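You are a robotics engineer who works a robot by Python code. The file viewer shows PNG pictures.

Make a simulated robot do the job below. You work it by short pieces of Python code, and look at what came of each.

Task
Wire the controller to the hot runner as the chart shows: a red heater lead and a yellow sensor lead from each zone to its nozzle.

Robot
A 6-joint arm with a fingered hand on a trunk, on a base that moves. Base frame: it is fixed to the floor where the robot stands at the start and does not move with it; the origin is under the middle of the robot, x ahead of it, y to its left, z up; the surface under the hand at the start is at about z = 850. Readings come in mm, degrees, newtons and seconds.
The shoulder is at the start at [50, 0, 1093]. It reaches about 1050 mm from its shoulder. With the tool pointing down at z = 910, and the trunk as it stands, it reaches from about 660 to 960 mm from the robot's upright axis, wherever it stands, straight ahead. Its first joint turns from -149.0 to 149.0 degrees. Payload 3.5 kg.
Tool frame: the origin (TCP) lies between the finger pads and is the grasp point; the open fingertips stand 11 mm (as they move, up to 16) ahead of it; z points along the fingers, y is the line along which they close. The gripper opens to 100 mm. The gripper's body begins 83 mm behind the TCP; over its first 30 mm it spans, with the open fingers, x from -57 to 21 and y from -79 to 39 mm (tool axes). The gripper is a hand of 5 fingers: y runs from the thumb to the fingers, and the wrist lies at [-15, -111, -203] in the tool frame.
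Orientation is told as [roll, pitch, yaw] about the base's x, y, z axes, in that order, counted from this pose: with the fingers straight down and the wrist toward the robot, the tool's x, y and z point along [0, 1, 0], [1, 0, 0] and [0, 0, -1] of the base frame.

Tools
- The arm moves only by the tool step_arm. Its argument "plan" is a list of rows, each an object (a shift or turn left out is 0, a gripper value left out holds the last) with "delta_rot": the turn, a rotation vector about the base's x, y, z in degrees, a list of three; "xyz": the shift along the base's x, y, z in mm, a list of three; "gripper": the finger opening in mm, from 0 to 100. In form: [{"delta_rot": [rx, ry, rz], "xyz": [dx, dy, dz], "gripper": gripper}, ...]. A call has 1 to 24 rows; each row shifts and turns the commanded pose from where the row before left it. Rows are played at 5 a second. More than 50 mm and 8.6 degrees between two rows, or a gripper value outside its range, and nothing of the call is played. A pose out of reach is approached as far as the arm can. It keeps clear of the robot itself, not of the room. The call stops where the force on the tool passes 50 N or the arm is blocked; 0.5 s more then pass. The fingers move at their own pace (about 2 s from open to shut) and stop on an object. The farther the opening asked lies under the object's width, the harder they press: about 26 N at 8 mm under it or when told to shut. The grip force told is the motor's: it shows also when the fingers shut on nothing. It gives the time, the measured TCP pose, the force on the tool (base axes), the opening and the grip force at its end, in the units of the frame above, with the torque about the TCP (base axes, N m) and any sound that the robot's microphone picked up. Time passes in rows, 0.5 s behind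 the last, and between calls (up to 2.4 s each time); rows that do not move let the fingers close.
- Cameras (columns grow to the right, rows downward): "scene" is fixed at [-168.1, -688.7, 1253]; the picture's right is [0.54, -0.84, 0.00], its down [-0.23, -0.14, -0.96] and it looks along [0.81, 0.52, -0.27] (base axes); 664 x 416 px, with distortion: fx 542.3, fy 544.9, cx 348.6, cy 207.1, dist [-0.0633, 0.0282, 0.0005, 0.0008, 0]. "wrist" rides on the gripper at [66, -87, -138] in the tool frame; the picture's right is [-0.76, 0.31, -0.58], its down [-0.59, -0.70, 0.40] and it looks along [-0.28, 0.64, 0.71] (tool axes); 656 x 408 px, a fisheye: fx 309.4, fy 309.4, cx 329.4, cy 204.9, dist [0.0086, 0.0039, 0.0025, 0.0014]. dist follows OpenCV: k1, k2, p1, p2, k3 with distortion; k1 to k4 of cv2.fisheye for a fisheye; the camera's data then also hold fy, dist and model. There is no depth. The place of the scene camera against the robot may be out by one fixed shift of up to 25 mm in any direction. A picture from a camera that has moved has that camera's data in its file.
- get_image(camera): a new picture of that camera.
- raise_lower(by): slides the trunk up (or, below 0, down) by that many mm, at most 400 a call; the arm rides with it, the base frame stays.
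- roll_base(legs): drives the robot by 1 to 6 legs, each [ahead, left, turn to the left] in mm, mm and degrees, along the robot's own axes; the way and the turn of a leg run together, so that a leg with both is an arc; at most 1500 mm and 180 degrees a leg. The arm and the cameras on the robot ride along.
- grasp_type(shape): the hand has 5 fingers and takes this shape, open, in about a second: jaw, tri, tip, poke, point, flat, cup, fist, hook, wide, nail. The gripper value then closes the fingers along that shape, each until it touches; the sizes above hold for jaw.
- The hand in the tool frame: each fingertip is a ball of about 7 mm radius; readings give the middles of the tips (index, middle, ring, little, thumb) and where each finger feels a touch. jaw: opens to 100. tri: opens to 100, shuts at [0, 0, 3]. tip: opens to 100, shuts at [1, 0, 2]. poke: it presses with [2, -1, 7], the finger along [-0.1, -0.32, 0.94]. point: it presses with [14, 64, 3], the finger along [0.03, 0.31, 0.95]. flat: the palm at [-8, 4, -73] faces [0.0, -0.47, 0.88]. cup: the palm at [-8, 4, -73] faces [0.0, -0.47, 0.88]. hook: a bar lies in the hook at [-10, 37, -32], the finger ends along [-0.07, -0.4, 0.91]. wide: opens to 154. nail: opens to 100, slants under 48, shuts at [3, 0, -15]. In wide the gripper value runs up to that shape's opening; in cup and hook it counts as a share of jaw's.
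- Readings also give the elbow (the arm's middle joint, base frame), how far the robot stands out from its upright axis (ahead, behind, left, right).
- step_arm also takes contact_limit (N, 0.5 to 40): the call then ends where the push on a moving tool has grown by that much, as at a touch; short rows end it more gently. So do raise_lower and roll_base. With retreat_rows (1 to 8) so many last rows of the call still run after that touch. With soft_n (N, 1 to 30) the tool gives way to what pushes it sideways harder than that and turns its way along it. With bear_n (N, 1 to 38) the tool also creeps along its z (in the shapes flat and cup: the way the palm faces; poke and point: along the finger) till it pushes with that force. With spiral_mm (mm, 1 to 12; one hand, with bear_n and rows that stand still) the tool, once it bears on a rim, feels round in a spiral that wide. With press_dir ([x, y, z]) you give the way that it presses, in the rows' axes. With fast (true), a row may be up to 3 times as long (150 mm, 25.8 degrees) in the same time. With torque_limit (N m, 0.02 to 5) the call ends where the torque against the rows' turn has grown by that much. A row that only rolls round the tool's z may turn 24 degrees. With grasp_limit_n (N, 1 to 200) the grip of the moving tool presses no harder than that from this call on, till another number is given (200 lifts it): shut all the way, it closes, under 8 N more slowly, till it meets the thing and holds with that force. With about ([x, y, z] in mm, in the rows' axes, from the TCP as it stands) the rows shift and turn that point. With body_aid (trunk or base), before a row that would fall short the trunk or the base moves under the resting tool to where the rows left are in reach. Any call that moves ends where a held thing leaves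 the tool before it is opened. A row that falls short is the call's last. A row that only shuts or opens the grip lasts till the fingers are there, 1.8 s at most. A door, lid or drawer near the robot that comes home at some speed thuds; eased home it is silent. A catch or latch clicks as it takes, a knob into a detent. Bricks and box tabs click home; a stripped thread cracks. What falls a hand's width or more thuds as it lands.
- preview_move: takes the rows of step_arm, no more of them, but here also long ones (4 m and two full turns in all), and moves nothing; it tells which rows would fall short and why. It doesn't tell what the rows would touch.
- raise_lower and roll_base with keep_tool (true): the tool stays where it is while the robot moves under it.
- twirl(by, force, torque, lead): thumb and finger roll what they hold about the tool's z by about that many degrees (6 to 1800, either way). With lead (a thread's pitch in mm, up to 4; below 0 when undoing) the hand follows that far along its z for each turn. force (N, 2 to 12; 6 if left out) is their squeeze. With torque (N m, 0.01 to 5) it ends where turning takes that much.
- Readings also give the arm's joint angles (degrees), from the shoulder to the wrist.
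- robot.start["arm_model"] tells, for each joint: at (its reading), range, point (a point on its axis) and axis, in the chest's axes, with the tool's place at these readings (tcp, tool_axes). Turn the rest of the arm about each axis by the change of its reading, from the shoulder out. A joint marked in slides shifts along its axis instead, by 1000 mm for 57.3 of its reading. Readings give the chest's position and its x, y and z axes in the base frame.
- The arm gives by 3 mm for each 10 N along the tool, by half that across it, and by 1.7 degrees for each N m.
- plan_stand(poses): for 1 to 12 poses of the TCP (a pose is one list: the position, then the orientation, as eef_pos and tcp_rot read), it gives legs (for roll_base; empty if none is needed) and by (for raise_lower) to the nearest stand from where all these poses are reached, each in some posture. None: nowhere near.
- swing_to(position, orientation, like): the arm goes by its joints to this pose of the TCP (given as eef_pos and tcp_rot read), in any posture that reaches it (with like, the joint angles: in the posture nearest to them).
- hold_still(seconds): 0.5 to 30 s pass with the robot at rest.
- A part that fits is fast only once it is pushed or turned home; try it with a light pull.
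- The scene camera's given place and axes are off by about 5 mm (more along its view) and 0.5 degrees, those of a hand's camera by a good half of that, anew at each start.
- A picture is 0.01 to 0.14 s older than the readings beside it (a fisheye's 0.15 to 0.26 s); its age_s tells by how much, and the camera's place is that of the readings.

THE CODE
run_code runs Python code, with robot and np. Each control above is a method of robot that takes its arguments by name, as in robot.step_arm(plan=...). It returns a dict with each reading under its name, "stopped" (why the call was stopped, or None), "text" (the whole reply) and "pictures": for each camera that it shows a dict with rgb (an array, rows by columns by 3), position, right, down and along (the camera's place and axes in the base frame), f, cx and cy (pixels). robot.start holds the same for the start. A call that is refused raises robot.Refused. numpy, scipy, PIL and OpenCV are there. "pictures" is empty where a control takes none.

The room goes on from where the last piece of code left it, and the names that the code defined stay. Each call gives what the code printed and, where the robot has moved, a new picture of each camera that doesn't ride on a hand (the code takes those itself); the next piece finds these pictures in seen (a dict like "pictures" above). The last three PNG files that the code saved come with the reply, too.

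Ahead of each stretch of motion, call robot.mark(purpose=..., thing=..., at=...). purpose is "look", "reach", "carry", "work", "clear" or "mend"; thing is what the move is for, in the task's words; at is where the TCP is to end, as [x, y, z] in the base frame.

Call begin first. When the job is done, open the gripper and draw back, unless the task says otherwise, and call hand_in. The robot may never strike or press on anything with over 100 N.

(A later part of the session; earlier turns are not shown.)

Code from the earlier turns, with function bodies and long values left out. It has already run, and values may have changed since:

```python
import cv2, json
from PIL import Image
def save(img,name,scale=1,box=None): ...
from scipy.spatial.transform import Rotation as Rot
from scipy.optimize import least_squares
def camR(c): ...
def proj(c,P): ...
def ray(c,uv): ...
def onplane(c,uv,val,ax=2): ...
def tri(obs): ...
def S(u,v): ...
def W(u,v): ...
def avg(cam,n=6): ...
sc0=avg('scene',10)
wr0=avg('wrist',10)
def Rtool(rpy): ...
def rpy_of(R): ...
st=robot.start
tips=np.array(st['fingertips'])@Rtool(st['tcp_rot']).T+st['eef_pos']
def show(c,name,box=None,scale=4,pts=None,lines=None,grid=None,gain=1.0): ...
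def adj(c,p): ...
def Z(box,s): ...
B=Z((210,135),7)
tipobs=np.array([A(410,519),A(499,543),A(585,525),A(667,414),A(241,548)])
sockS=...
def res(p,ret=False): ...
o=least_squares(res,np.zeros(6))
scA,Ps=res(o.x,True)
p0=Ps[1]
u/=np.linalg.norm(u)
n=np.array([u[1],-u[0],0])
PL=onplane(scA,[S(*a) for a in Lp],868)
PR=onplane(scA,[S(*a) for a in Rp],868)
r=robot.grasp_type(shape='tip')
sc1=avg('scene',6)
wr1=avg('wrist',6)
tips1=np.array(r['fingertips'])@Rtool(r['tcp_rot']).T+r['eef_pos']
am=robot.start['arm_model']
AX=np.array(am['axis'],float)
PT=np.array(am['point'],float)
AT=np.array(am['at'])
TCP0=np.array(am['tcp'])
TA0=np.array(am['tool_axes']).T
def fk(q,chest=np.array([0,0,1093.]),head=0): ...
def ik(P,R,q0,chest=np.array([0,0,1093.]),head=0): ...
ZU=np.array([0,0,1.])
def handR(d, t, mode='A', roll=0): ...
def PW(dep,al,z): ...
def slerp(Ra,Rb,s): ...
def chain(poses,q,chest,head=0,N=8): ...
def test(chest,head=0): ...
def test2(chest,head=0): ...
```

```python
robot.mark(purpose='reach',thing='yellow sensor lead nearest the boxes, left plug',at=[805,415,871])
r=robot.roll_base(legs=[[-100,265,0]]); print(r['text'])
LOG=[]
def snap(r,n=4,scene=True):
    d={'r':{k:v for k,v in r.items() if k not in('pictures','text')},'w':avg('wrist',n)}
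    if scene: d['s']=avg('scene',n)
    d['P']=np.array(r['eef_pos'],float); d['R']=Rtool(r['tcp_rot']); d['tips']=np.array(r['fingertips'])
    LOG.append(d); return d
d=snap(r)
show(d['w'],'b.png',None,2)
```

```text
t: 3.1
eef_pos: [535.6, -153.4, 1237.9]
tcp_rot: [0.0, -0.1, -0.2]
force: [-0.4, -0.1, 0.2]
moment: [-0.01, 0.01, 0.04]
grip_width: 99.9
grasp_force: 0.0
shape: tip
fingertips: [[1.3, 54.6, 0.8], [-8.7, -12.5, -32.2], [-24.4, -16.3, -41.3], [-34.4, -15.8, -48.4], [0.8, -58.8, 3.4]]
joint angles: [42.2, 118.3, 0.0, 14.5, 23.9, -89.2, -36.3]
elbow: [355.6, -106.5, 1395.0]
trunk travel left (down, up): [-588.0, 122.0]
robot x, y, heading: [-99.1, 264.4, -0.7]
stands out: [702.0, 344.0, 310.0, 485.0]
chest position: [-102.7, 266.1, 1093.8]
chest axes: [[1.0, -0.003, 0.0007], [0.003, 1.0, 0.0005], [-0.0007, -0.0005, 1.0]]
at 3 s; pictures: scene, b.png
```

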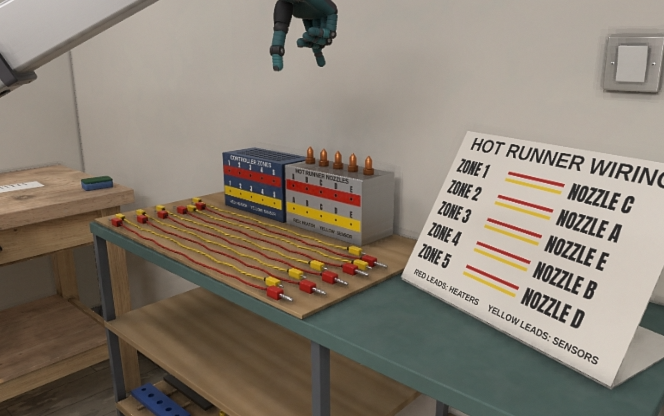

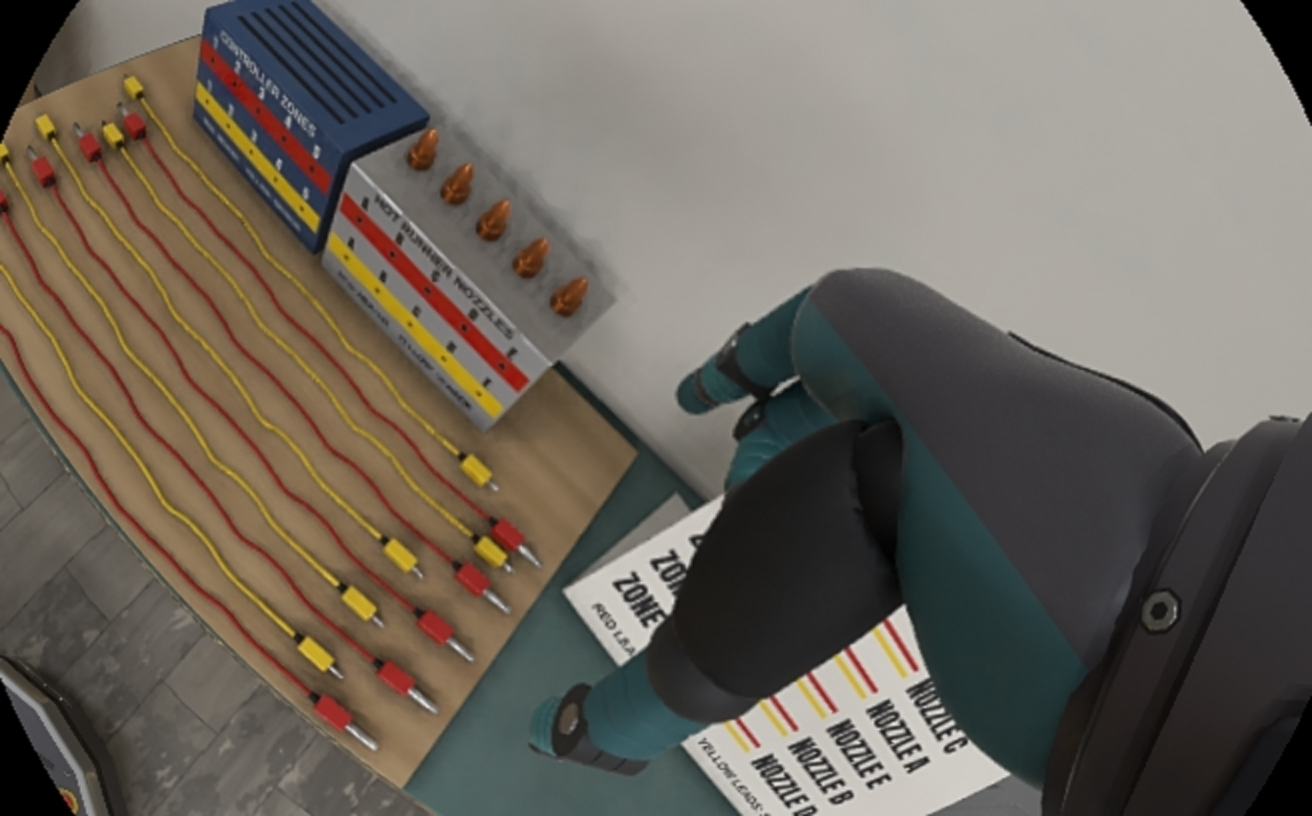

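```python
from math import comb
CUR={'P':np.array(r['eef_pos'],float),'R':Rtool(r['tcp_rot']),'g':100.,'r':r}
def upd(r):
    CUR['P']=np.array(r['eef_pos'],float);CUR['R']=Rtool(r['tcp_rot']);CUR['r']=r
def bez(C,s):
    k=len(C)-1; return sum(comb(k,i)*(1-s)**(k-i)*s**i*np.array(C[i],float) for i in range(k+1))
def sm(x): x=np.clip(x,0,1); return x*x*(3-2*x)
def mkpath(ctrl,R2=None,g=None,vmax=38,wmax=7.5,rs=(0,1),gs=(0,1),P1=None,R1=None,minrows=2,Rvia=None):
    P1=CUR['P'] if P1 is None else P1; R1=CUR['R'] if R1 is None else R1
    R2=R1 if R2 is None else R2
    C=[P1]+list(ctrl); s=np.linspace(0,1,401); pts=np.array([bez(C,x) for x in s])
    L=np.r_[0,np.cumsum(np.linalg.norm(np.diff(pts,axis=0),axis=1))]
    fr=L/L[-1] if L[-1]>1e-6 else s
    a=np.clip((fr-rs[0])/(rs[1]-rs[0]),0,1)
    ang=np.degrees(Rot.from_matrix(R2@R1.T).magnitude())
    cost=np.r_[0,np.cumsum(np.maximum(np.maximum(np.diff(L)/vmax,np.diff(a)*ang/wmax),1e-7))]
    N=max(minrows,int(np.ceil(cost[-1]+1.2)))
    w=np.ones(N)
    if N>=3: w[0]=w[-1]=0.45
    tt=np.r_[0,np.cumsum(w)]/w.sum()*cost[-1]
    ss=np.interp(tt,cost,s); Ps=[bez(C,x) for x in ss]; aa=np.interp(ss,s,a); ff=np.interp(ss,s,fr)
    Rs=[slerp(R1,R2,x) for x in aa]
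    rows=[]
    for i in range(N):
        row={'xyz':(Ps[i+1]-Ps[i]).round(3).tolist(),'delta_rot':np.degrees(Rot.from_matrix(Rs[i+1]@Rs[i].T).as_rotvec()).round(4).tolist()}
        if g is not None and ff[i+1]>=gs[0]: row['gripper']=float(g)
        rows.append(row)
    return rows,Ps,Rs
def brief(r):
    P=np.array(r['eef_pos']); 
    print('t',r['t'],'stop',r['stopped'],'P',P,'dep/al',((P-p0)@n).round(1),((P-p0)@u).round(1),'rot',r['tcp_rot'],'F',r['force'],'w',r['grip_width'],'gf',r['grasp_force'],'q',r['joint angles'])
    for l in r['text'].split('\n'):
        if not l.split(':')[0] in('t','eef_pos','tcp_rot','force','moment','grip_width','grasp_force','shape','fingertips','joint angles','elbow','trunk travel left (down, up)','robot x, y, heading','stands out','chest position','chest axes'): print('  >>',l)
def run(rows,**kw):
    for i in range(0,len(rows),24):
        r=robot.step_arm(plan=rows[i:i+24],**kw); upd(r)
        if r['stopped']: break
    brief(r); return r
def go(ctrl,R2=None,g=None,kw={},**k):
    rows,Ps,Rs=mkpath(ctrl,R2,g,**k); return run(rows,**kw)
RA=handR(u,30)
tgt=PW(-130,250,1050)
rows,Ps,Rs=mkpath([tgt],slerp(CUR['R'],RA,0.6),30)
print(len(rows),robot.preview_move(plan=rows)['text'])
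r=run(rows); print(tgt, rpy_of(Rs[-1])); print(r['fingertips'])
d=snap(r); show(d['w'],'b.png',None,2)
q=proj(adj(d['s'],o.x),d['P'])[0]
show(d['s'],'a.png',(q[0]-100,q[1]-110,q[0]+50,q[1]+20),6,grid=10)
```

```text
11 every row is in reach
fingertips at the last pose, as now bent (base frame): [[723.0, 124.0, 1051.0], [654.0, 112.0, 1077.0], [648.0, 95.0, 1081.0], [647.0, 84.0, 1085.0], [611.0, 136.0, 1046.0]]
t 5.7 stop None P [ 669.3  127.2 1049.3] dep/al -128.5 248.5 rot [17.9, -0.6, -5.6] F [0.0, 0.2, -0.2] w 33.1 gf 0.1 q [18.6, 102.7, 0.0, 9.8, 23.9, -69.1, -8.9]
  >> joints allow a turn about the tool's z of: [110.0, -50.0]
[ 668.03  128.95 1050.  ] [18.01 -0.63 -5.83]
[[0.4, 21.7, 3.7], [-8.7, -12.5, -32.2], [-22.8, -16.9, -40.9], [-33.2, -16.1, -49.0], [-0.3, -23.5, 3.4]]
at 6 s; pictures: scene, b.png, a.png
```

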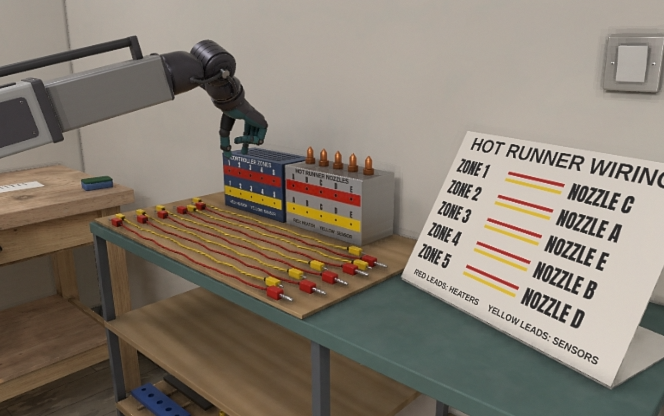

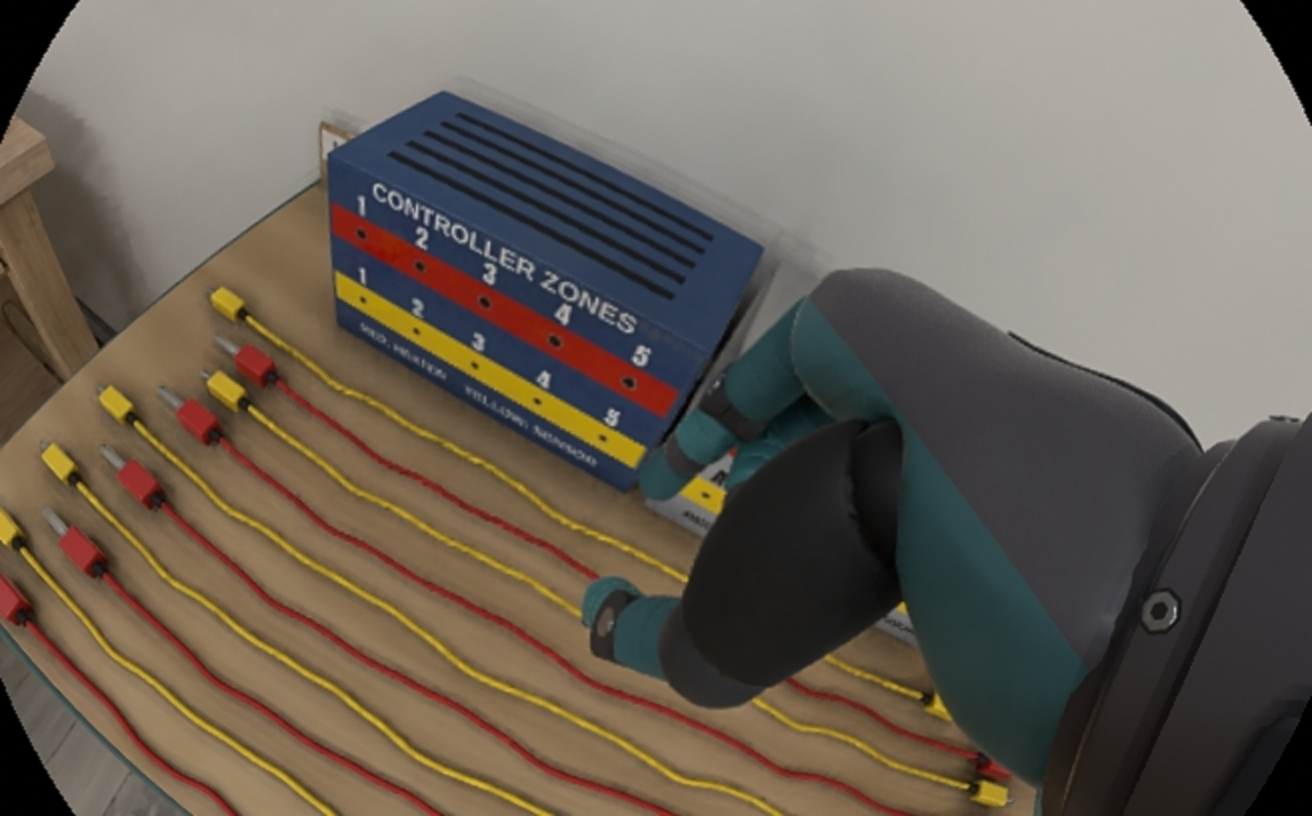

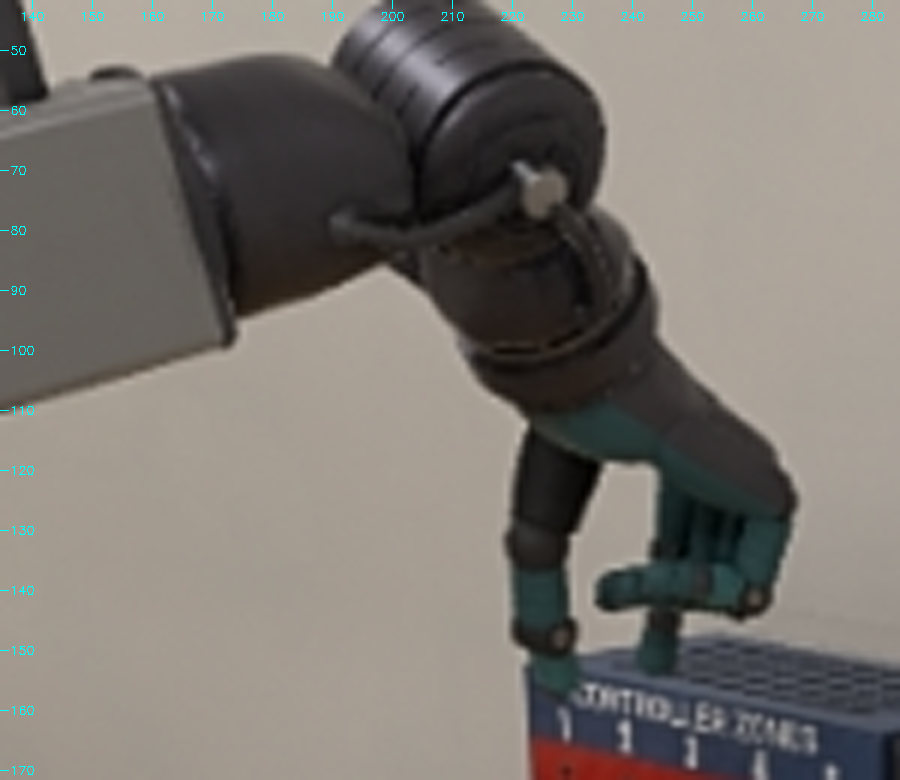

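```python
tgt=PW(-62,535,945)
r=go([PW(-110,480,1030),tgt],RA,30)
print(tgt,rpy_of(RA))
d=snap(r); show(d['w'],'b.png',None,2)
q=proj(adj(d['s'],o.x),d['P'])[0]
show(d['s'],'a.png',(q[0]-70,q[1]-100,q[0]+80,q[1]+50),6,grid=10,pts=proj(adj(d['s'],o.x),[d['w']['position'],d['P']]))
```

```text
t 8.2 stop None P [779.8 401.2 944.9] dep/al -65.0 537.0 rot [30.0, 0.0, -9.5] F [-0.3, -0.1, -0.6] w 33.4 gf 0.1 q [-3.4, 91.7, 0.0, 12.9, 19.8, -49.1, 15.8]
  >> joints allow a turn about the tool's z of: [80.0, -90.0]
[782.38 398.72 945.  ] [30.    0.   -9.55]
at 8 s; pictures: scene, b.png, a.png
```

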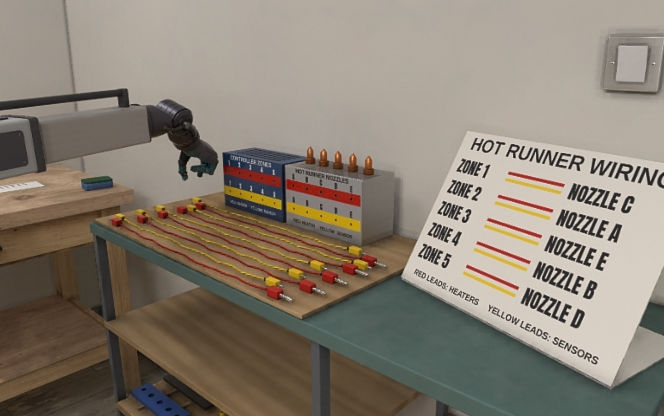

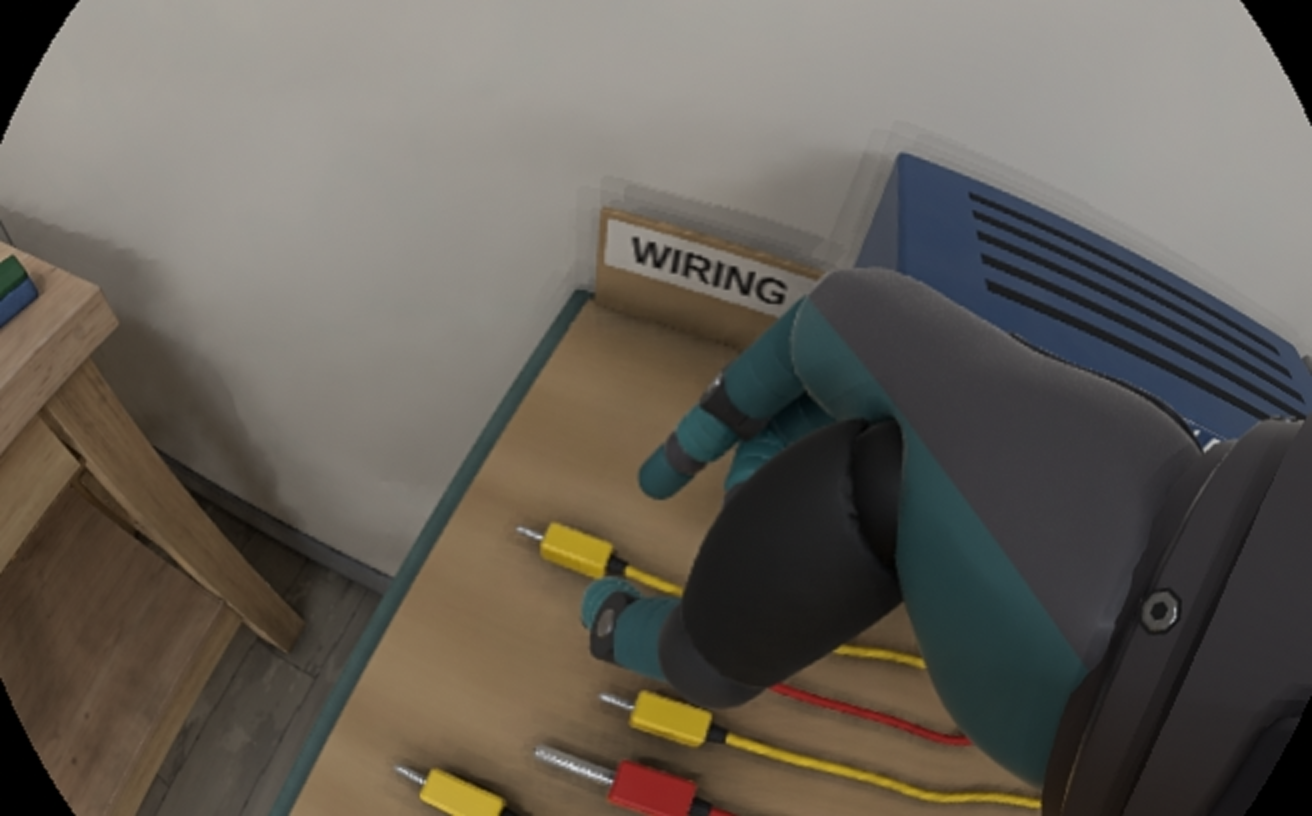

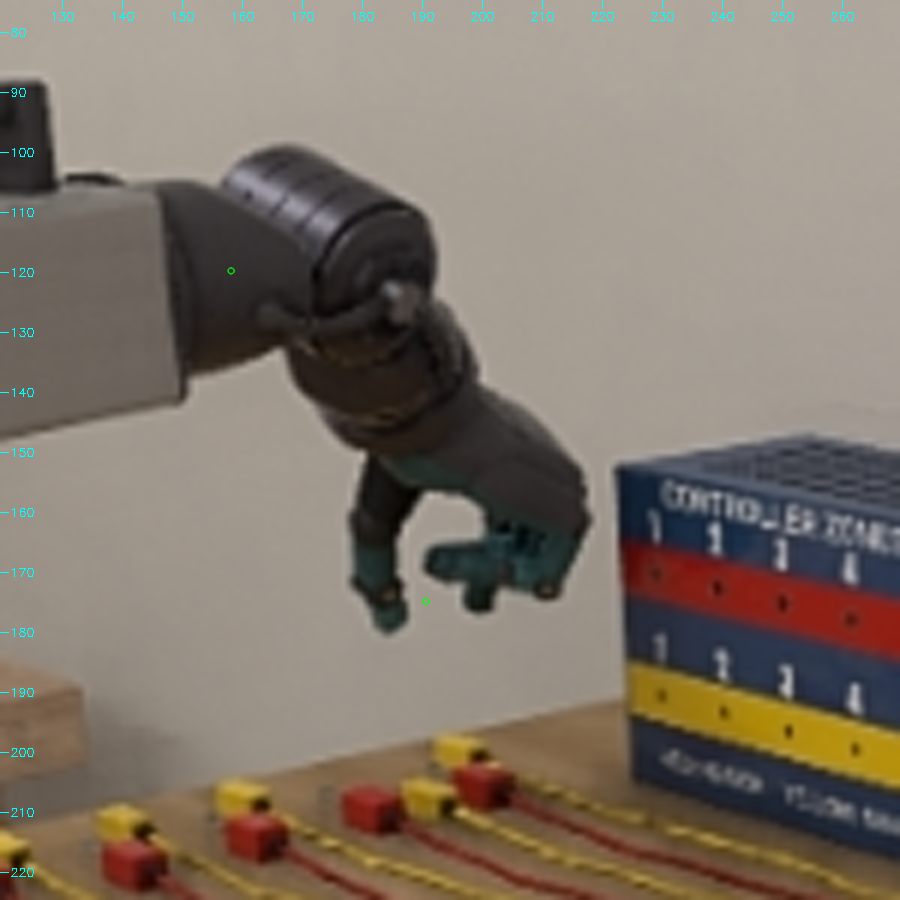

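```python
LOG.insert(0,{'r':{k:v for k,v in st.items() if k not in('pictures','text')},'w':wr0,'s':sc0,'P':np.array(st['eef_pos']),'R':Rtool(st['tcp_rot']),'tips':np.array(st['fingertips'])})
for d in LOG:
    print((d['w']['position']-d['P'])@d['R'], (d['R'].T@camR(d['w'])).round(4).ravel().tolist())
SU=np.array([460,415,370,325,280,210,165,120,75,30.])
def sock_nom(): return np.array([PW(0,a,z) for z in(959,904) for a in SU])
ims=[]
for i,box,s in[(1,(90,0,290,220),4),(2,(160,90,370,260),4)]:
    ims.append(show(LOG[i]['w'],f'v{i}.png',box,s+1,proj(LOG[i]['w'],sock_nom()),grid=10))
```

```text
[  64.95  -86.99 -137.4 ] [-0.7572, -0.5881, -0.2843, 0.3051, -0.7032, 0.6422, -0.5776, 0.3995, 0.7118]
[  65.39  -87.79 -138.95] [-0.7575, -0.5881, -0.2835, 0.3059, -0.7033, 0.6417, -0.5768, 0.3995, 0.7127]
[  66.19  -87.32 -138.8 ] [-0.7583, -0.5873, -0.2829, 0.3061, -0.7039, 0.6409, -0.5756, 0.3994, 0.7137]
[  66.02  -85.89 -138.44] [-0.7564, -0.5886, -0.2851, 0.3066, -0.7041, 0.6406, -0.5777, 0.3972, 0.7131]
at 8 s; pictures: v1.png, v2.png
```

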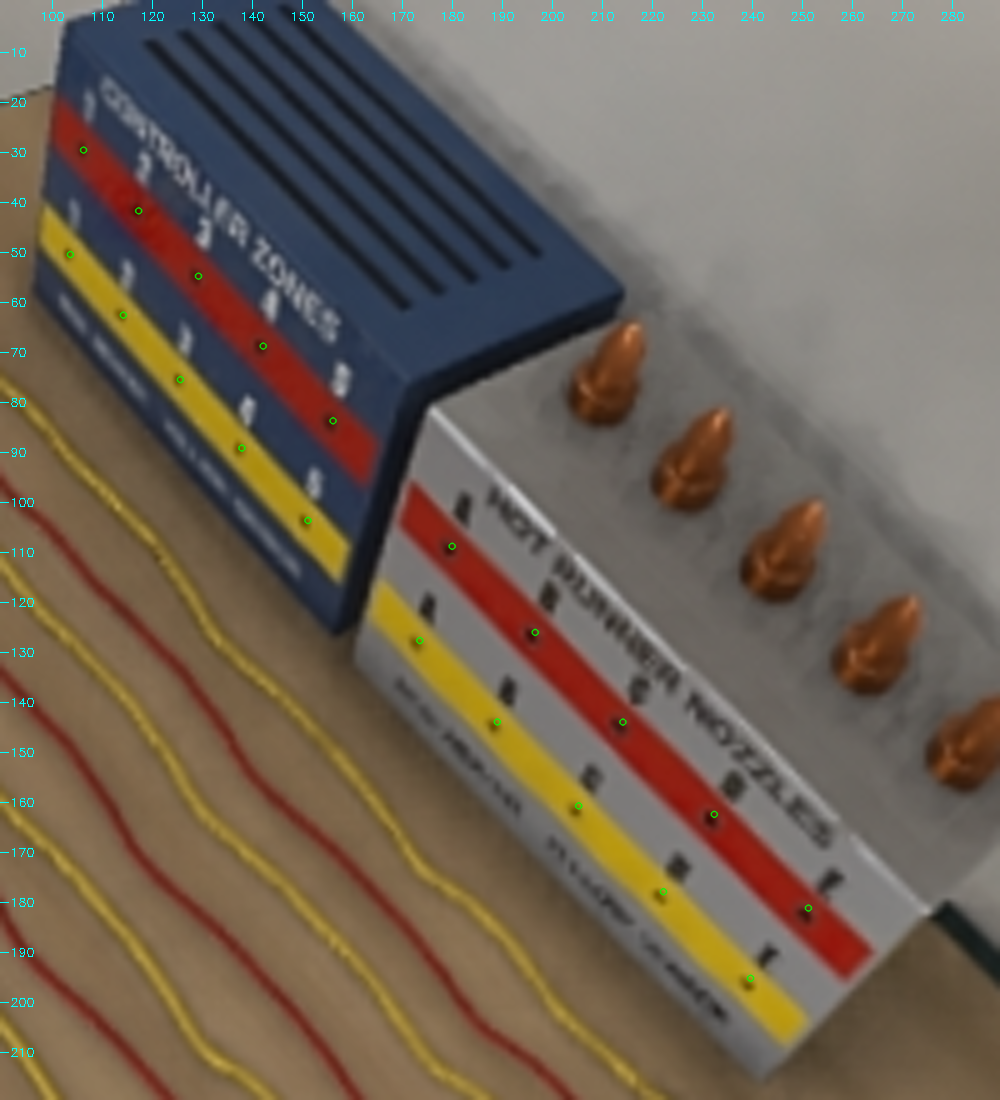

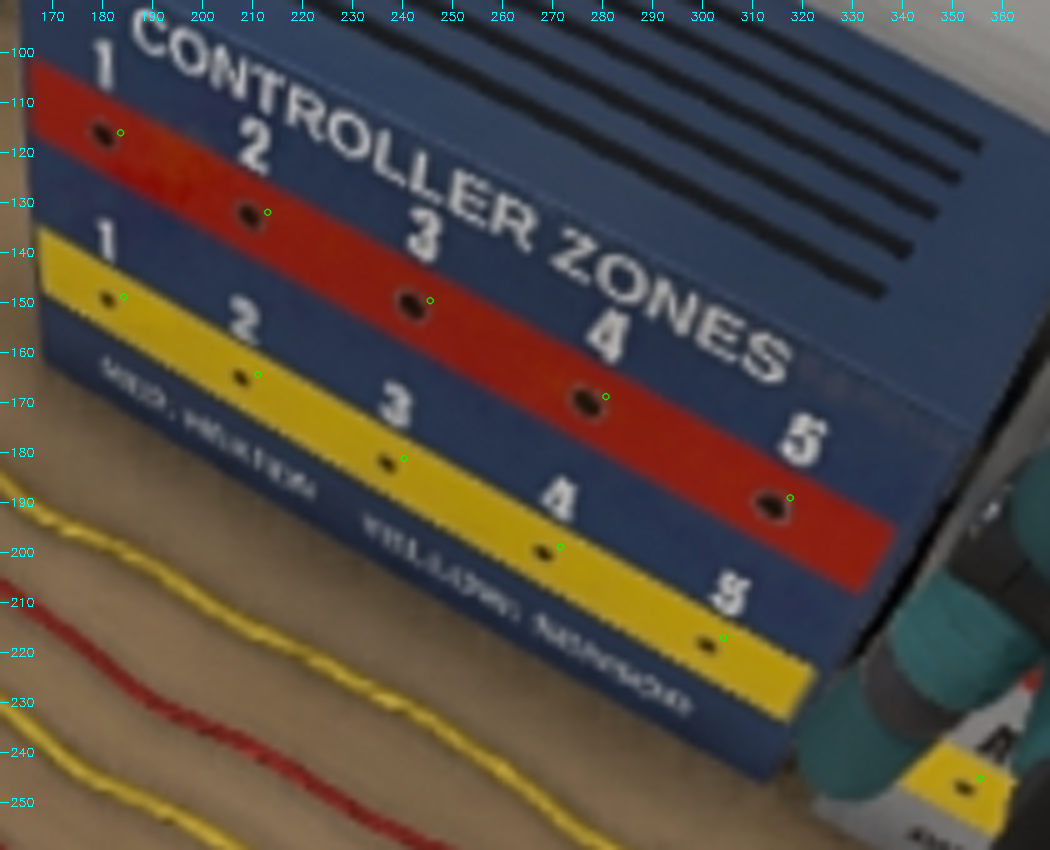

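```python
from scipy import ndimage as ndi
def blob(c,uv,rad=3.5,search=3):
    img=c['rgb'][...,0].astype(float); H,Wd=img.shape
    g=ndi.gaussian_filter(img,0.8)
    x,y=int(round(uv[0])),int(round(uv[1]))
    if not(8<x<Wd-8 and 8<y<H-8): return None
    w=g[y-search:y+search+1,x-search:x+search+1]; j,i=np.unravel_index(w.argmin(),w.shape); cx,cy=x-search+i,y-search+j
    yy,xx=np.mgrid[cy-7:cy+8,cx-7:cx+8]; p=img[cy-7:cy+8,cx-7:cx+8]
    if p.shape!=xx.shape: return None
    c0=np.array([cx,cy],float)
    for k in range(4):
        rr=np.hypot(xx-c0[0],yy-c0[1]); bg=np.percentile(p[rr<rad+1],65); m=np.clip(bg-p-0.25*(bg-p[rr<rad].min()),0,None)*np.clip(rad+.5-rr,0,1)
        c0=np.array([(m*xx).sum(),(m*yy).sum()])/m.sum()
    return c0
SO=[]  # (view, cam, socket index, uv, sigma)
for k in range(20):
    uv=(sockS['r']+sockS['y'])[k]; b=blob(sc0,uv,1.8,1); SO.append((0,'s',k,b,0.25))
pr=proj(LOG[1]['w'],sock_nom())
for k in range(20):
    b=blob(LOG[1]['w'],pr[k]+[-.5,.5],1.8,1); SO.append((1,'w',k,b,0.3))
pr=proj(LOG[2]['w'],sock_nom())
for k in [0,1,2,3,4,10,11,12,13,14,15]:
    b=blob(LOG[2]['w'],pr[k]+[-3.3,1],3.5 if k<10 else 2.6,1); SO.append((2,'w',k,b,0.2))
show(LOG[1]['w'],'v1.png',(90,10,270,210),4,[s[3] for s in SO if s[0]==1])
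im1=show(LOG[3]['w'],None,(245,245,345,305),10,grid=10)
im2=show(LOG[3]['w'],None,(260,335,380,408),10,grid=10)[:,:1000]
Image.fromarray(np.vstack([im1,im2])).save('v2.png')
```

```text
at 8 s; pictures: v1.png, v2.png
```

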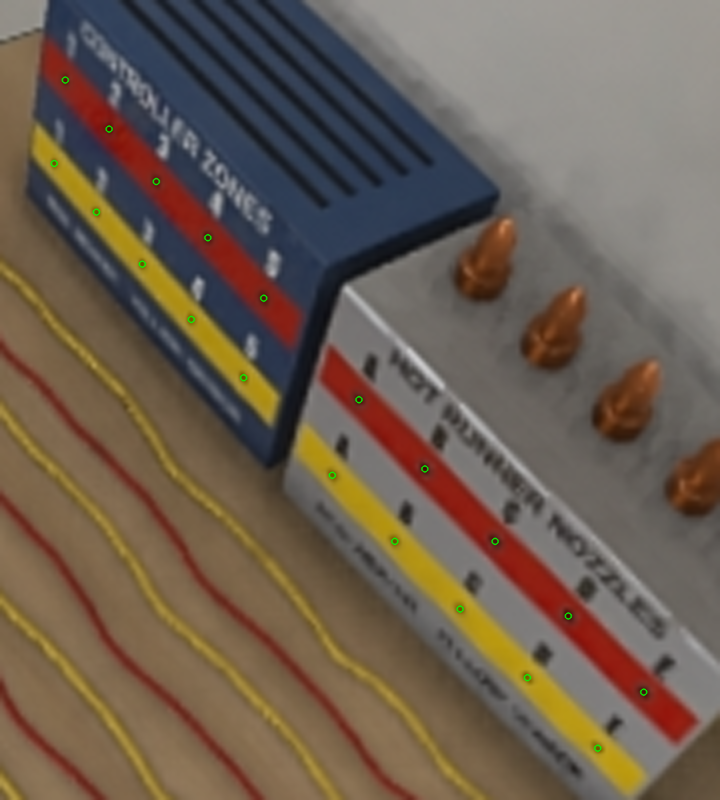

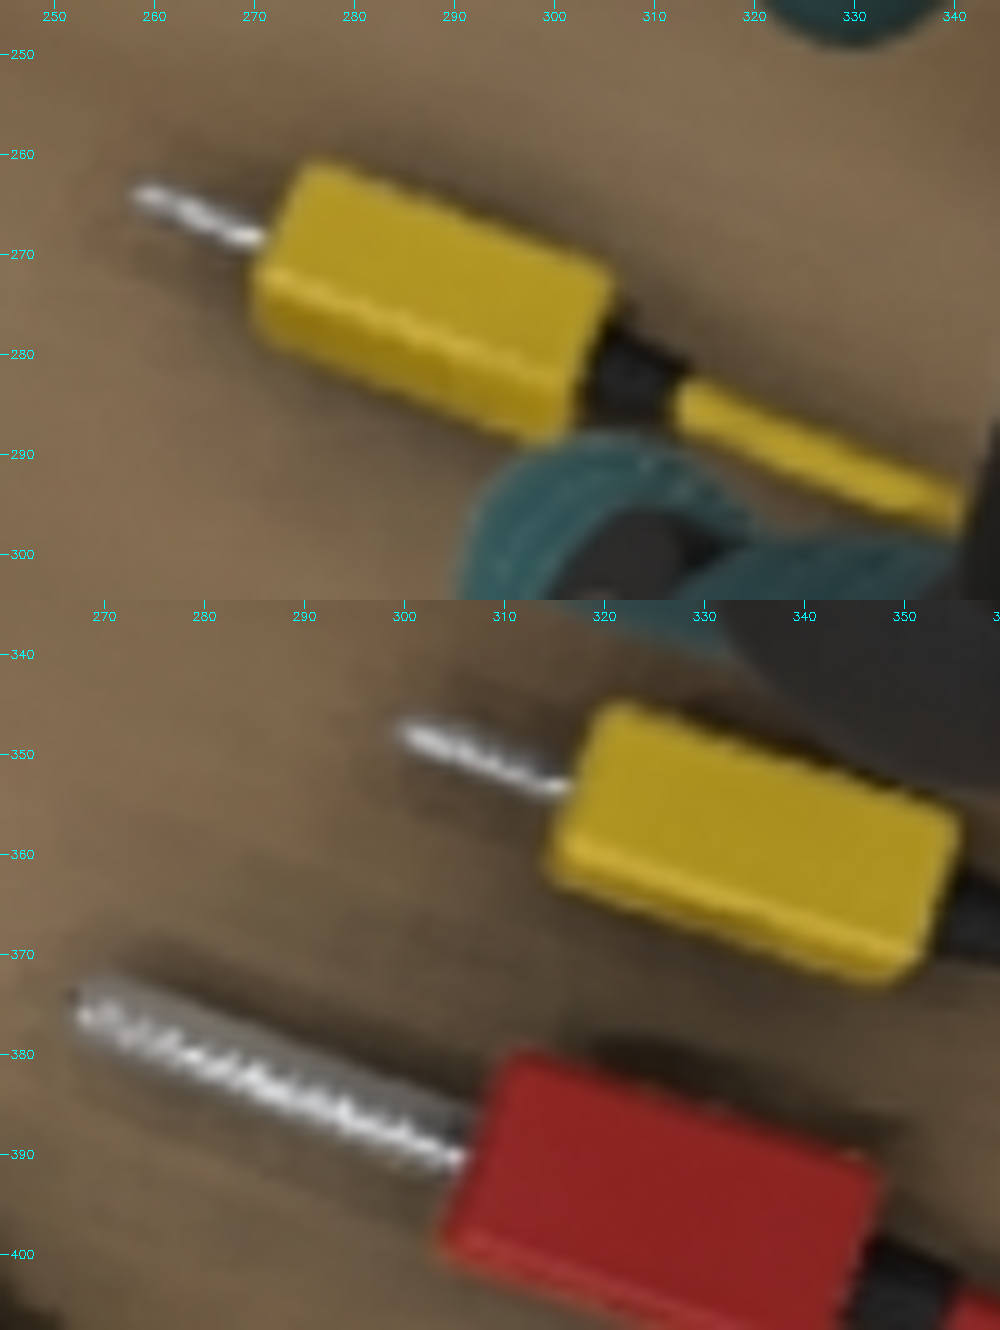

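```python
def wcam(d,m,e=None):
    c=dict(d['w']); Rc=camR(c)
    c['position']=c['position']+Rc@m[:3]; Rn=Rc@Rot.from_rotvec(np.radians(m[3:6])).as_matrix()
    c['right'],c['down'],c['along']=Rn.T
    return adj(c,e) if e is not None else c
def socks(pp):
    # pp: x,y of nozzle E, yaw, z yellow, pitch, gap, rowsep
    a=np.radians(pp[2]); nn=np.array([np.cos(a),np.sin(a),0]); uu=np.array([-np.sin(a),np.cos(a),0])
    al=np.r_[np.arange(9,4,-1)*pp[4]+pp[5],np.arange(4,-1,-1)*pp[4]]
    return np.array([np.array([pp[0],pp[1],z])+uu*x for z in(pp[3]+pp[6],pp[3]) for x in al])
def colness(c,col):
    I=c['rgb'].astype(float)
    return (I[...,0]+I[...,1])/2-I[...,2] if col=='y' else I[...,0]-I[...,1]
def centroid(c,P,col,er):
    m=colness(c,col)>(85 if col=='y' else 62)
    k=cv2.getStructuringElement(cv2.MORPH_ELLIPSE,(er,er)); mo=cv2.morphologyEx(m.astype(np.uint8),cv2.MORPH_OPEN,k)
    lab,N=ndi.label(mo); q=proj(c,P)[0]
    cs=np.array(ndi.center_of_mass(mo,lab,range(1,N+1)))[:,::-1]
    j=np.linalg.norm(cs-q,axis=1).argmin()
    return cs[j],np.linalg.norm(cs[j]-q),(lab==j+1).sum()
COL='ry'*5   # index 0 = front lead ... 9 = nearest the boxes
PO=[]
for v,cam,ids,er in[(0,'w',[15,16,17,18,19,14,12],5),(1,'w',[4,5,6,7,8,9]+list(range(10,20)),5),(2,'w',[2,3,4,5,6,7,8,9],5),(3,'w',[7,9],7),(0,'s',[10,11,12,13,14,15,16,19,0,2,4,6],5)]:
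    for k in ids:
        c=LOG[v][cam] if cam=='w' else adj(LOG[v]['s'],o.x)
        uv,dd,ar=centroid(c,np.vstack([PL,PR])[k],COL[k%10],er)
        if dd<9: PO.append((v,cam,k,uv,0.5))
        else: print('miss',v,cam,k,dd)
def ba_res(x,ret=False):
    m=x[:6];s=x[6:12];pp=x[12:19];zy,zr=x[19:21];pl=x[21:61].reshape(20,2);E=x[61:].reshape(-1,6)
    cams={(v,'w'):wcam(LOG[v],m,E[v]) for v in range(len(E))}; cams[(0,'s')]=adj(sc0,s)
    SK=socks(pp); r=[m[:3]/2.5,m[3:]/0.3,s[:3]/12,s[3:]/0.4,E[:,:3].ravel()/0.5,E[:,3:].ravel()/0.07,(pl-np.vstack([PL,PR])[:,:2]).ravel()/30]
    a=[(proj(cams[(v,c)],SK[k])[0]-uv)/sg for v,c,k,uv,sg in SO]
    b=[(proj(cams[(v,c)],np.r_[pl[k],zy if k%2 else zr])[0]-uv)/sg for v,c,k,uv,sg in PO]
    r+=a+b
    r.append((proj(cams[(0,'s')],tips)-tipobs).ravel()/0.7)
    if ret: return np.array(a),np.array(b)
    return np.concatenate([np.ravel(y) for y in r])
x0=np.r_[np.zeros(6),o.x,PW(0,30,0)[:2],-9.55,904,45,25,55,866,868,np.vstack([PL,PR])[:,:2].ravel(),np.zeros(24)]
ba=least_squares(ba_res,x0,loss='soft_l1'); x=ba.x
sd=np.sqrt(np.diag(np.linalg.inv(ba.jac.T@ba.jac)))
print('m',x[:6],sd[:6]);print('s',x[6:12],sd[6:12]);print('pp',x[12:21],sd[12:21]);print(x[61:].reshape(-1,6))
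a,b=ba_res(x,True);print(a.std(0),b.std(0),abs(a).max(),abs(b).max())
```

```text
miss 3 w 9 14.524138274907118
m [ 1.18 -1.86 -1.41  0.09 -0.03 -0.26] [1.43 2.32 1.91 0.16 0.1  0.08]
s [ -3.07 -10.29  -4.3   -0.27  -0.08   0.4 ] [4.49 1.88 2.56 0.07 0.18 0.12]
pp [ 757.42 -108.84   -9.53  906.05   45.09   24.99   54.95  870.4   871.47] [2.74 1.22 0.11 1.32 0.12 0.27 0.22 1.51 1.54]
[[-0.11  0.12  0.01  0.02  0.02  0.01]
 [ 0.    0.02 -0.09 -0.01 -0.    0.01]
 [-0.04 -1.58  0.19 -0.05  0.   -0.03]
 [ 0.18  0.37  0.01  0.02 -0.01  0.01]]
[0.26 0.24] [0.47 0.37] 0.5927486168814085 1.5333834236433859
at 8 s; pictures: none, as the robot has not moved
```

```python
M=x[:6].copy();SC=x[6:12].copy();PP=x[12:19].copy();E0=x[61:].reshape(-1,6);PLUG=x[21:61].reshape(20,2).copy()
from scipy.spatial import ConvexHull
SG=np.array([[a,b,c] for a in(-1,1) for b in(-1,1) for c in(-1,1)],float)
RR=1.2
def hull_samples(c,P,R,dims,step=2.0):
    # silhouette of a rounded box: returns (corner i, corner j, fraction, side)
    K=SG*(np.array(dims)/2-RR)@R.T+P; q=proj(c,K); h=ConvexHull(q).vertices; out=[]
    for i,j in zip(h,np.roll(h,-1)):
        L=np.linalg.norm(q[j]-q[i]); N=int(L/step)
        for f in (np.arange(N)+.5)/max(N,1): out.append((i,j,f))
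    return np.array(out)
def sil(c,P,R,dims,S_):
    K=SG*(np.array(dims)/2-RR)@R.T+P; i=S_[:,0].astype(int);j=S_[:,1].astype(int);f=S_[:,2:3]
    X=K[i]*(1-f)+K[j]*f; v=X-c['position']; nn=np.cross(K[j]-K[i],v); nn/=np.linalg.norm(nn,axis=1)[:,None]
    nn*=np.sign(((X-P)*nn).sum(1))[:,None]
    a=proj(c,X+nn*RR); b=proj(c,X+nn*(RR+.5)); t=proj(c,X+nn*RR+(K[j]-K[i])*.01)-a; t/=np.linalg.norm(t,axis=1)[:,None]
    N2=np.stack([t[:,1],-t[:,0]],1); N2*=np.sign(((b-a)*N2).sum(1))[:,None]
    return a,N2
def samp(I,q): return ndi.map_coordinates(I,[q[...,1],q[...,0]],order=1,mode='nearest')
def edges(c,col,a,N2,srch,occl=True):
    C=colness(c,col); t=np.arange(-srch-2.5,srch+2.51,.25); Q=a[:,None]+t[None,:,None]*N2[:,None]; v=samp(C,Q)
    G=-(np.roll(v,-4,1)-np.roll(v,4,1)); G[:,:10]=0;G[:,-10:]=0
    k=G.argmax(1); ar=np.arange(len(a)); pos=np.zeros(len(a)); ok=np.zeros(len(a),bool)
    for s_ in ar:
        kk=k[s_]
        if kk<10 or kk>len(t)-11: continue
        vi=v[s_,kk-9]; vo=v[s_,kk+9]
        seg=np.clip((v[s_,kk-9:kk+10]-vo)/(vi-vo+1e-9),-.2,1.2); pos[s_]=t[kk-9]+(seg.sum()-.5)*.25
        ok[s_]=vi>(75 if col=='y' else 55) and vi-vo>35
    e=a+pos[:,None]*N2
    out=np.stack([samp(c['rgb'][...,ch].astype(float),e+2.5*N2) for ch in range(3)],1)
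    if occl: ok&=(out[:,0]>out[:,2]+6)|((out.min(1)>75)&(out[:,0]>out[:,1]-5))|(out[:,2]>out[:,1]+18)   # not finger, not boot
    H_,W_=C.shape; ok&=(e[:,0]>3)&(e[:,0]<W_-4)&(e[:,1]>3)&(e[:,1]<H_-4)
    return e,ok
def Ryaw(a): return Rot.from_euler('z',a,degrees=True).as_matrix()
UA=np.degrees(np.arctan2(u[1],u[0]))
obs=[(3,9),(3,7),(3,6),(3,5)]+[(2,k) for k in range(2,10)]+[(1,k) for k in range(10,20)]+[(0,k) for k in range(14,20)]
def unpack(y): return y[0],{'y':y[1:4],'r':y[4:7]},y[7:].reshape(20,3)
y=np.r_[864,26,12,12,26,15,15,np.c_[PLUG,[UA]*10+[UA-180]*10].ravel()]; y0=y.copy()
cams={v:wcam(LOG[v],M,E0[v]) for v in range(4)}
def ppose(y,k):
    zm,dm,pl=unpack(y); dd=dm[COL[k%10]]; return np.r_[pl[k,:2],zm+dd[2]/2],Ryaw(pl[k,2]),dd
for srch in(3,2,1.5,1):
    D=[]
    for v,k in obs:
        S_=hull_samples(cams[v],*ppose(y,k)); a,N2=sil(cams[v],*ppose(y,k),S_); e,ok=edges(cams[v],COL[k%10],a,N2,srch); D.append((v,k,S_[ok],e[ok]))
    def f(y):
        r=[(y-y0)/10]
        for v,k,S_,e in D:
            if len(e): a,N2=sil(cams[v],*ppose(y,k),S_); r.append(((a-e)*N2).sum(1)/0.3)
        return np.concatenate(r)
    s=least_squares(f,y,loss='soft_l1',max_nfev=15); y=s.x; print(y[:7],np.std(s.fun))
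zm,dm,pl=unpack(y)
print(np.c_[(pl[:,:2]-p0[:2])@n[:2],(pl[:,:2]-p0[:2])@u[:2],pl[:,2]])
def wire(c,P,R,dims,pin=None):
    K=proj(c,SG*np.array(dims)/2@R.T+P); L=[(K[i],K[j]) for i in range(8) for j in range(i) if abs(SG[i]-SG[j]).sum()==2]
    if pin: q=proj(c,[P+R[:,0]*dims[0]/2,P+R[:,0]*(dims[0]/2+pin)]); L.append((q[0],q[1]))
    return L
L=[]
for k in(9,7,6,5): L+=wire(cams[3],*ppose(y,k),14 if k%2 else 30)
show(LOG[3]['w'],'v2.png',(190,245,380,408),6,lines=L)
```

```text
[866.49  26.93  12.88   8.76  26.74  15.6   10.62] 1.616429813569687
[866.81  27.01  12.94   8.48  26.58  15.68  10.43] 1.4561012137245075
[866.89  27.03  12.94   8.42  26.56  15.68  10.36] 1.3868175912458613
[866.84  27.04  12.95   8.42  26.78  15.69  10.34] 1.2210555095155422
[[-287.09  532.9    80.45]
 [-258.11  561.39   80.45]
 [-232.91  506.92   80.75]
 [-205.49  568.95   79.78]
 [-178.02  506.77   79.82]
 [-151.02  566.41   80.48]
 [-123.38  506.55   80.45]
 [ -94.65  508.6    81.2 ]
 [ -68.51  506.66   81.  ]
 [ -41.67  566.73   80.57]
 [-288.23  -54.23  -99.12]
 [-260.92  -15.9   -99.7 ]
 [-233.24  -76.22  -99.13]
 [-205.99  -16.03  -99.28]
 [-178.33  -76.13  -98.83]
 [-151.01  -16.37  -99.56]
 [-123.41  -75.98  -99.37]
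 [ -91.97  -74.24  -98.61]
 [ -68.6   -75.78  -99.55]
 [ -41.46  -16.02  -99.54]]
at 8 s; pictures: v2.png
```

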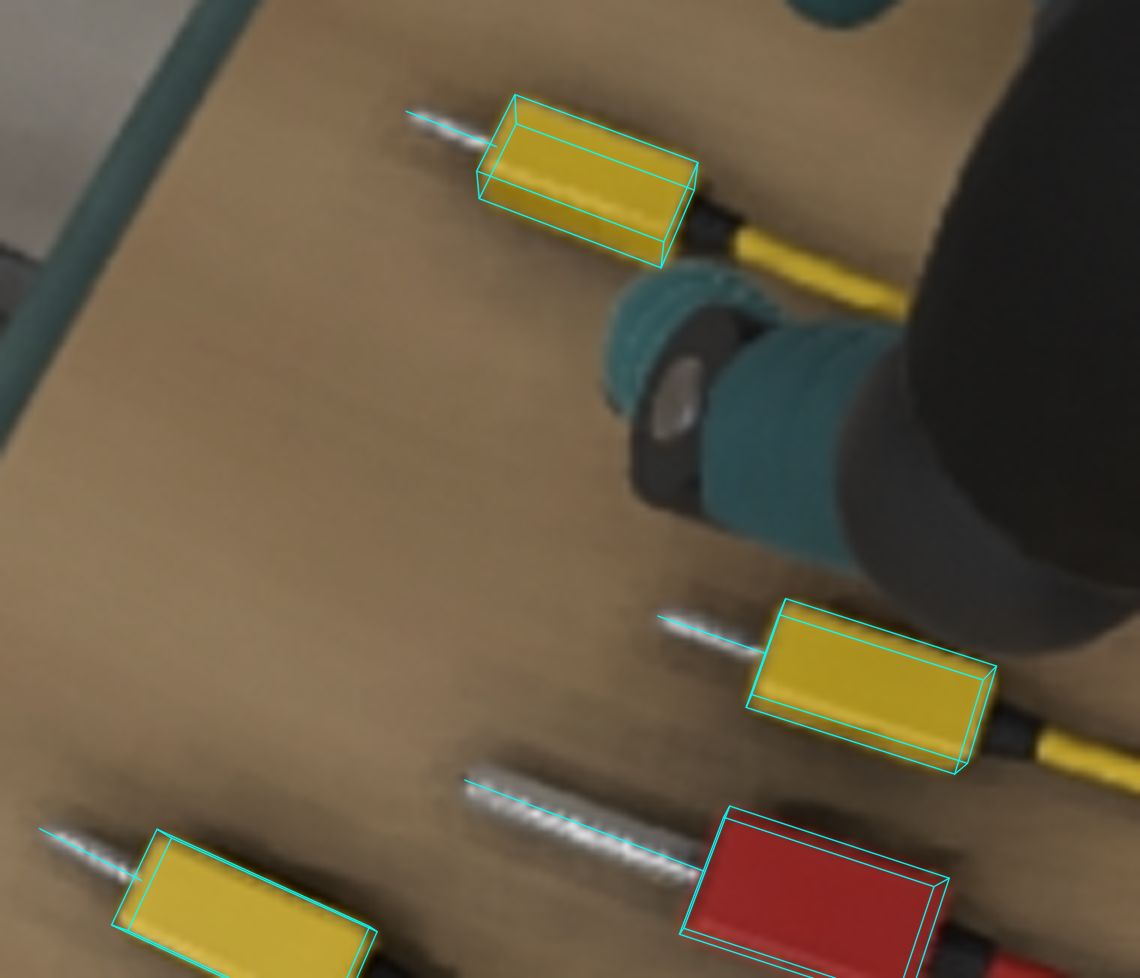

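```python
def setframe():
    global n,u,p0,SK
    a=np.radians(PP[2]); n=np.array([np.cos(a),np.sin(a),0]); u=np.array([-np.sin(a),np.cos(a),0]); p0=np.array([PP[0],PP[1],0])-30*u; SK=socks(PP)
setframe()
def onpanel(c,uv,dep=0):
    r=ray(c,uv); t=((p0+dep*n-c['position'])@n)/(r@n); return c['position']+r*t[:,None]
def DA(P): P=np.array(P); return np.stack([(P-p0)@n,(P-p0)@u,P[...,2]],-1)
V2=Z((160,90),5);V1=Z((90,0),5)
print(DA(onpanel(cams[2],[V2(47,362),V2(768,782),V2(400,572)])))
print(DA(onpanel(cams[1],[V1(762,1080),V1(355,660),V1(342,635),V1(928,912),V1(410,385)])))
scB=adj(sc0,SC); print(DA(onpanel(scB,[B(1064,775),B(515,612),B(108,490),B(1070,322),B(88,124)])))
cams['s']=scB
obs2=obs+[('s',k) for k in(10,11,12,13,14,15,16,19)]
for RR in(1.0,2.0,3.0):
  for srch in(2,1):
    D=[]
    for v,k in obs2:
        S_=hull_samples(cams[v],*ppose(y,k)); a,N2=sil(cams[v],*ppose(y,k),S_); e,ok=edges(cams[v],COL[k%10],a,N2,srch); D.append((v,k,S_[ok],e[ok]))
    def f(y):
        r=[(y[:-1]-y0)/10]
        for v,k,S_,e in D:
            if len(e): a,N2=sil(cams[v],*ppose(y[:-1],k),S_); r.append((((a-e)*N2).sum(1)+y[-1])/0.3)
        return np.concatenate(r)
    s=least_squares(f,np.r_[y,0],loss='soft_l1',max_nfev=15); y=s.x[:-1]
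  print(RR,y[:7],s.x[-1],s.cost,len(s.fun))
L=[]
for k in range(10,20): L+=wire(scB,*ppose(y,k),14 if k%2 else 30)
show(sc0,'v2.png',(255,240,395,310),9,lines=L)
```

```text
[[  0.   486.17 865.05]
 [  0.   251.17 866.69]
 [ -0.   362.29 866.64]]
[[   0.      1.91  865.65]
 [  -0.    236.48  865.57]
 [   0.    246.4   871.11]
 [   0.      0.98 1007.43]
 [  -0.    249.03 1007.31]]
[[  -0.     -1.44  865.69]
 [  -0.    248.53  864.11]
 [   0.    486.5   862.91]
 [  -0.     -1.7  1004.68]
 [   0.    486.15 1004.92]]
1.0 [864.52  26.91  12.68  10.2   26.21  15.44  13.16] -0.046094497712167413 449.5524145187777 864
2.0 [863.77  27.11  12.82  11.66  26.63  15.6   14.43] -0.07548447162242262 319.58224770135337 776
3.0 [863.01  27.39  13.    13.02  26.94  15.78  15.76] -0.11221814259024819 258.709739522121 688
at 8 s; pictures: v2.png
```

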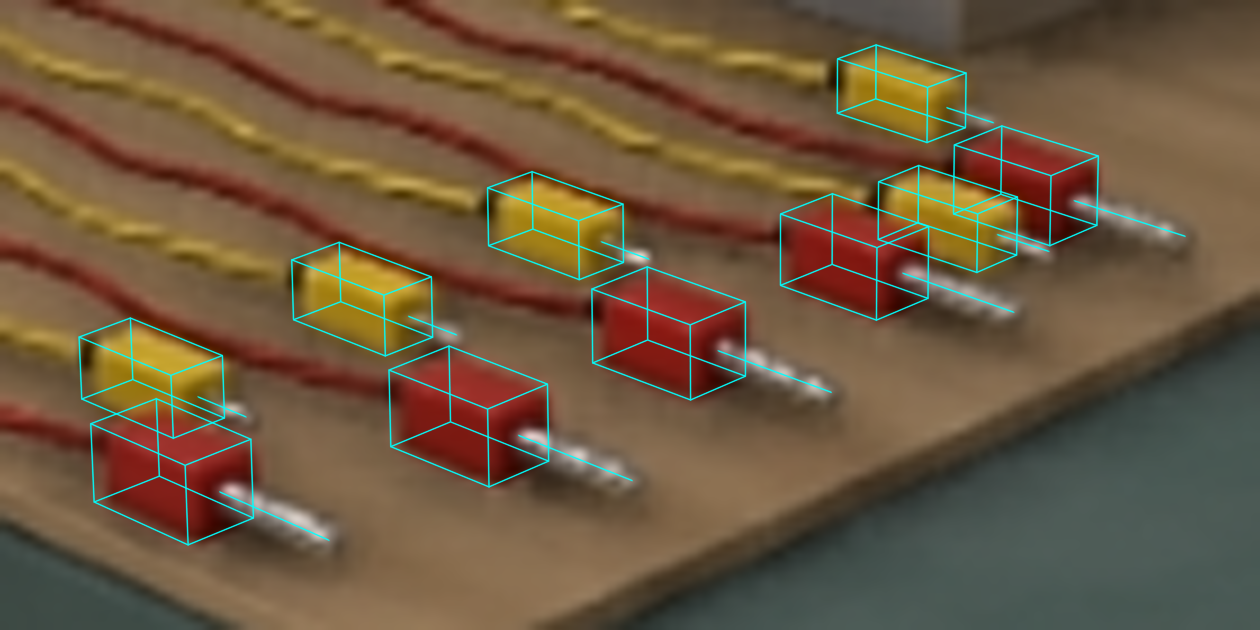

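```python
RR=2.7
DIM={'y':np.array([27.2,12.9,12.9]),'r':np.array([26.8,15.8,15.8])}; PIN={'y':14.,'r':30.}
ZM=863.
for v,pts in[(3,[(218,161),(217,155),(211,174.5),(213.5,172)]),(2,[(267.3,125),(261,144.5),(263.5,141)])]:
    c=adj(LOG[v]['s'],SC); d=LOG[v]
    for uv in pts:
        rr=ray(c,uv)[0]@d['R']; oo=(c['position']-d['P'])@d['R']
        print(v,uv,[ (oo+rr*(xx-oo[0])/rr[0]).round(0) for xx in(-50,-42)])
print(ppose(y,9)[0],DA(ppose(y,9)[0]))
c=cams[3]; tp=LOG[3]['tips']@LOG[3]['R'].T+LOG[3]['P']
show(LOG[3]['w'],'v2.png',(270,190,390,340),6,pts=proj(c,tp[[0,4]]),grid=10); print(proj(c,tp[[0,4]]),LOG[3]['tips'])
```

```text
3 (218, 161) [array([-50.,  25., -82.]), array([-42.,  32., -75.])]
3 (217, 155) [array([ -50.,   16., -103.]), array([-42.,  23., -96.])]
3 (211, 174.5) [array([-50.,  16., -40.]), array([-42.,  23., -32.])]
3 (213.5, 172) [array([-50.,  21., -47.]), array([-42.,  28., -40.])]
2 (267.3, 125) [array([-50.,  25., -80.]), array([-42.,  34., -76.])]
2 (261, 144.5) [array([-50.,  17., -37.]), array([-42.,  26., -32.])]
2 (263.5, 141) [array([-50.,  23., -44.]), array([-42.,  31., -40.])]
[808.28 426.75 869.52] [-38.47 566.62 869.52]
[[328.97 240.14]
 [304.27 304.38]] [[  0.4  21.7   3.7]
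 [ -8.7 -12.5 -32.2]
 [-22.8 -16.9 -40.9]
 [-33.2 -16.1 -49. ]
 [ -0.3 -23.5   3.4]]
at 8 s; pictures: v2.png
```

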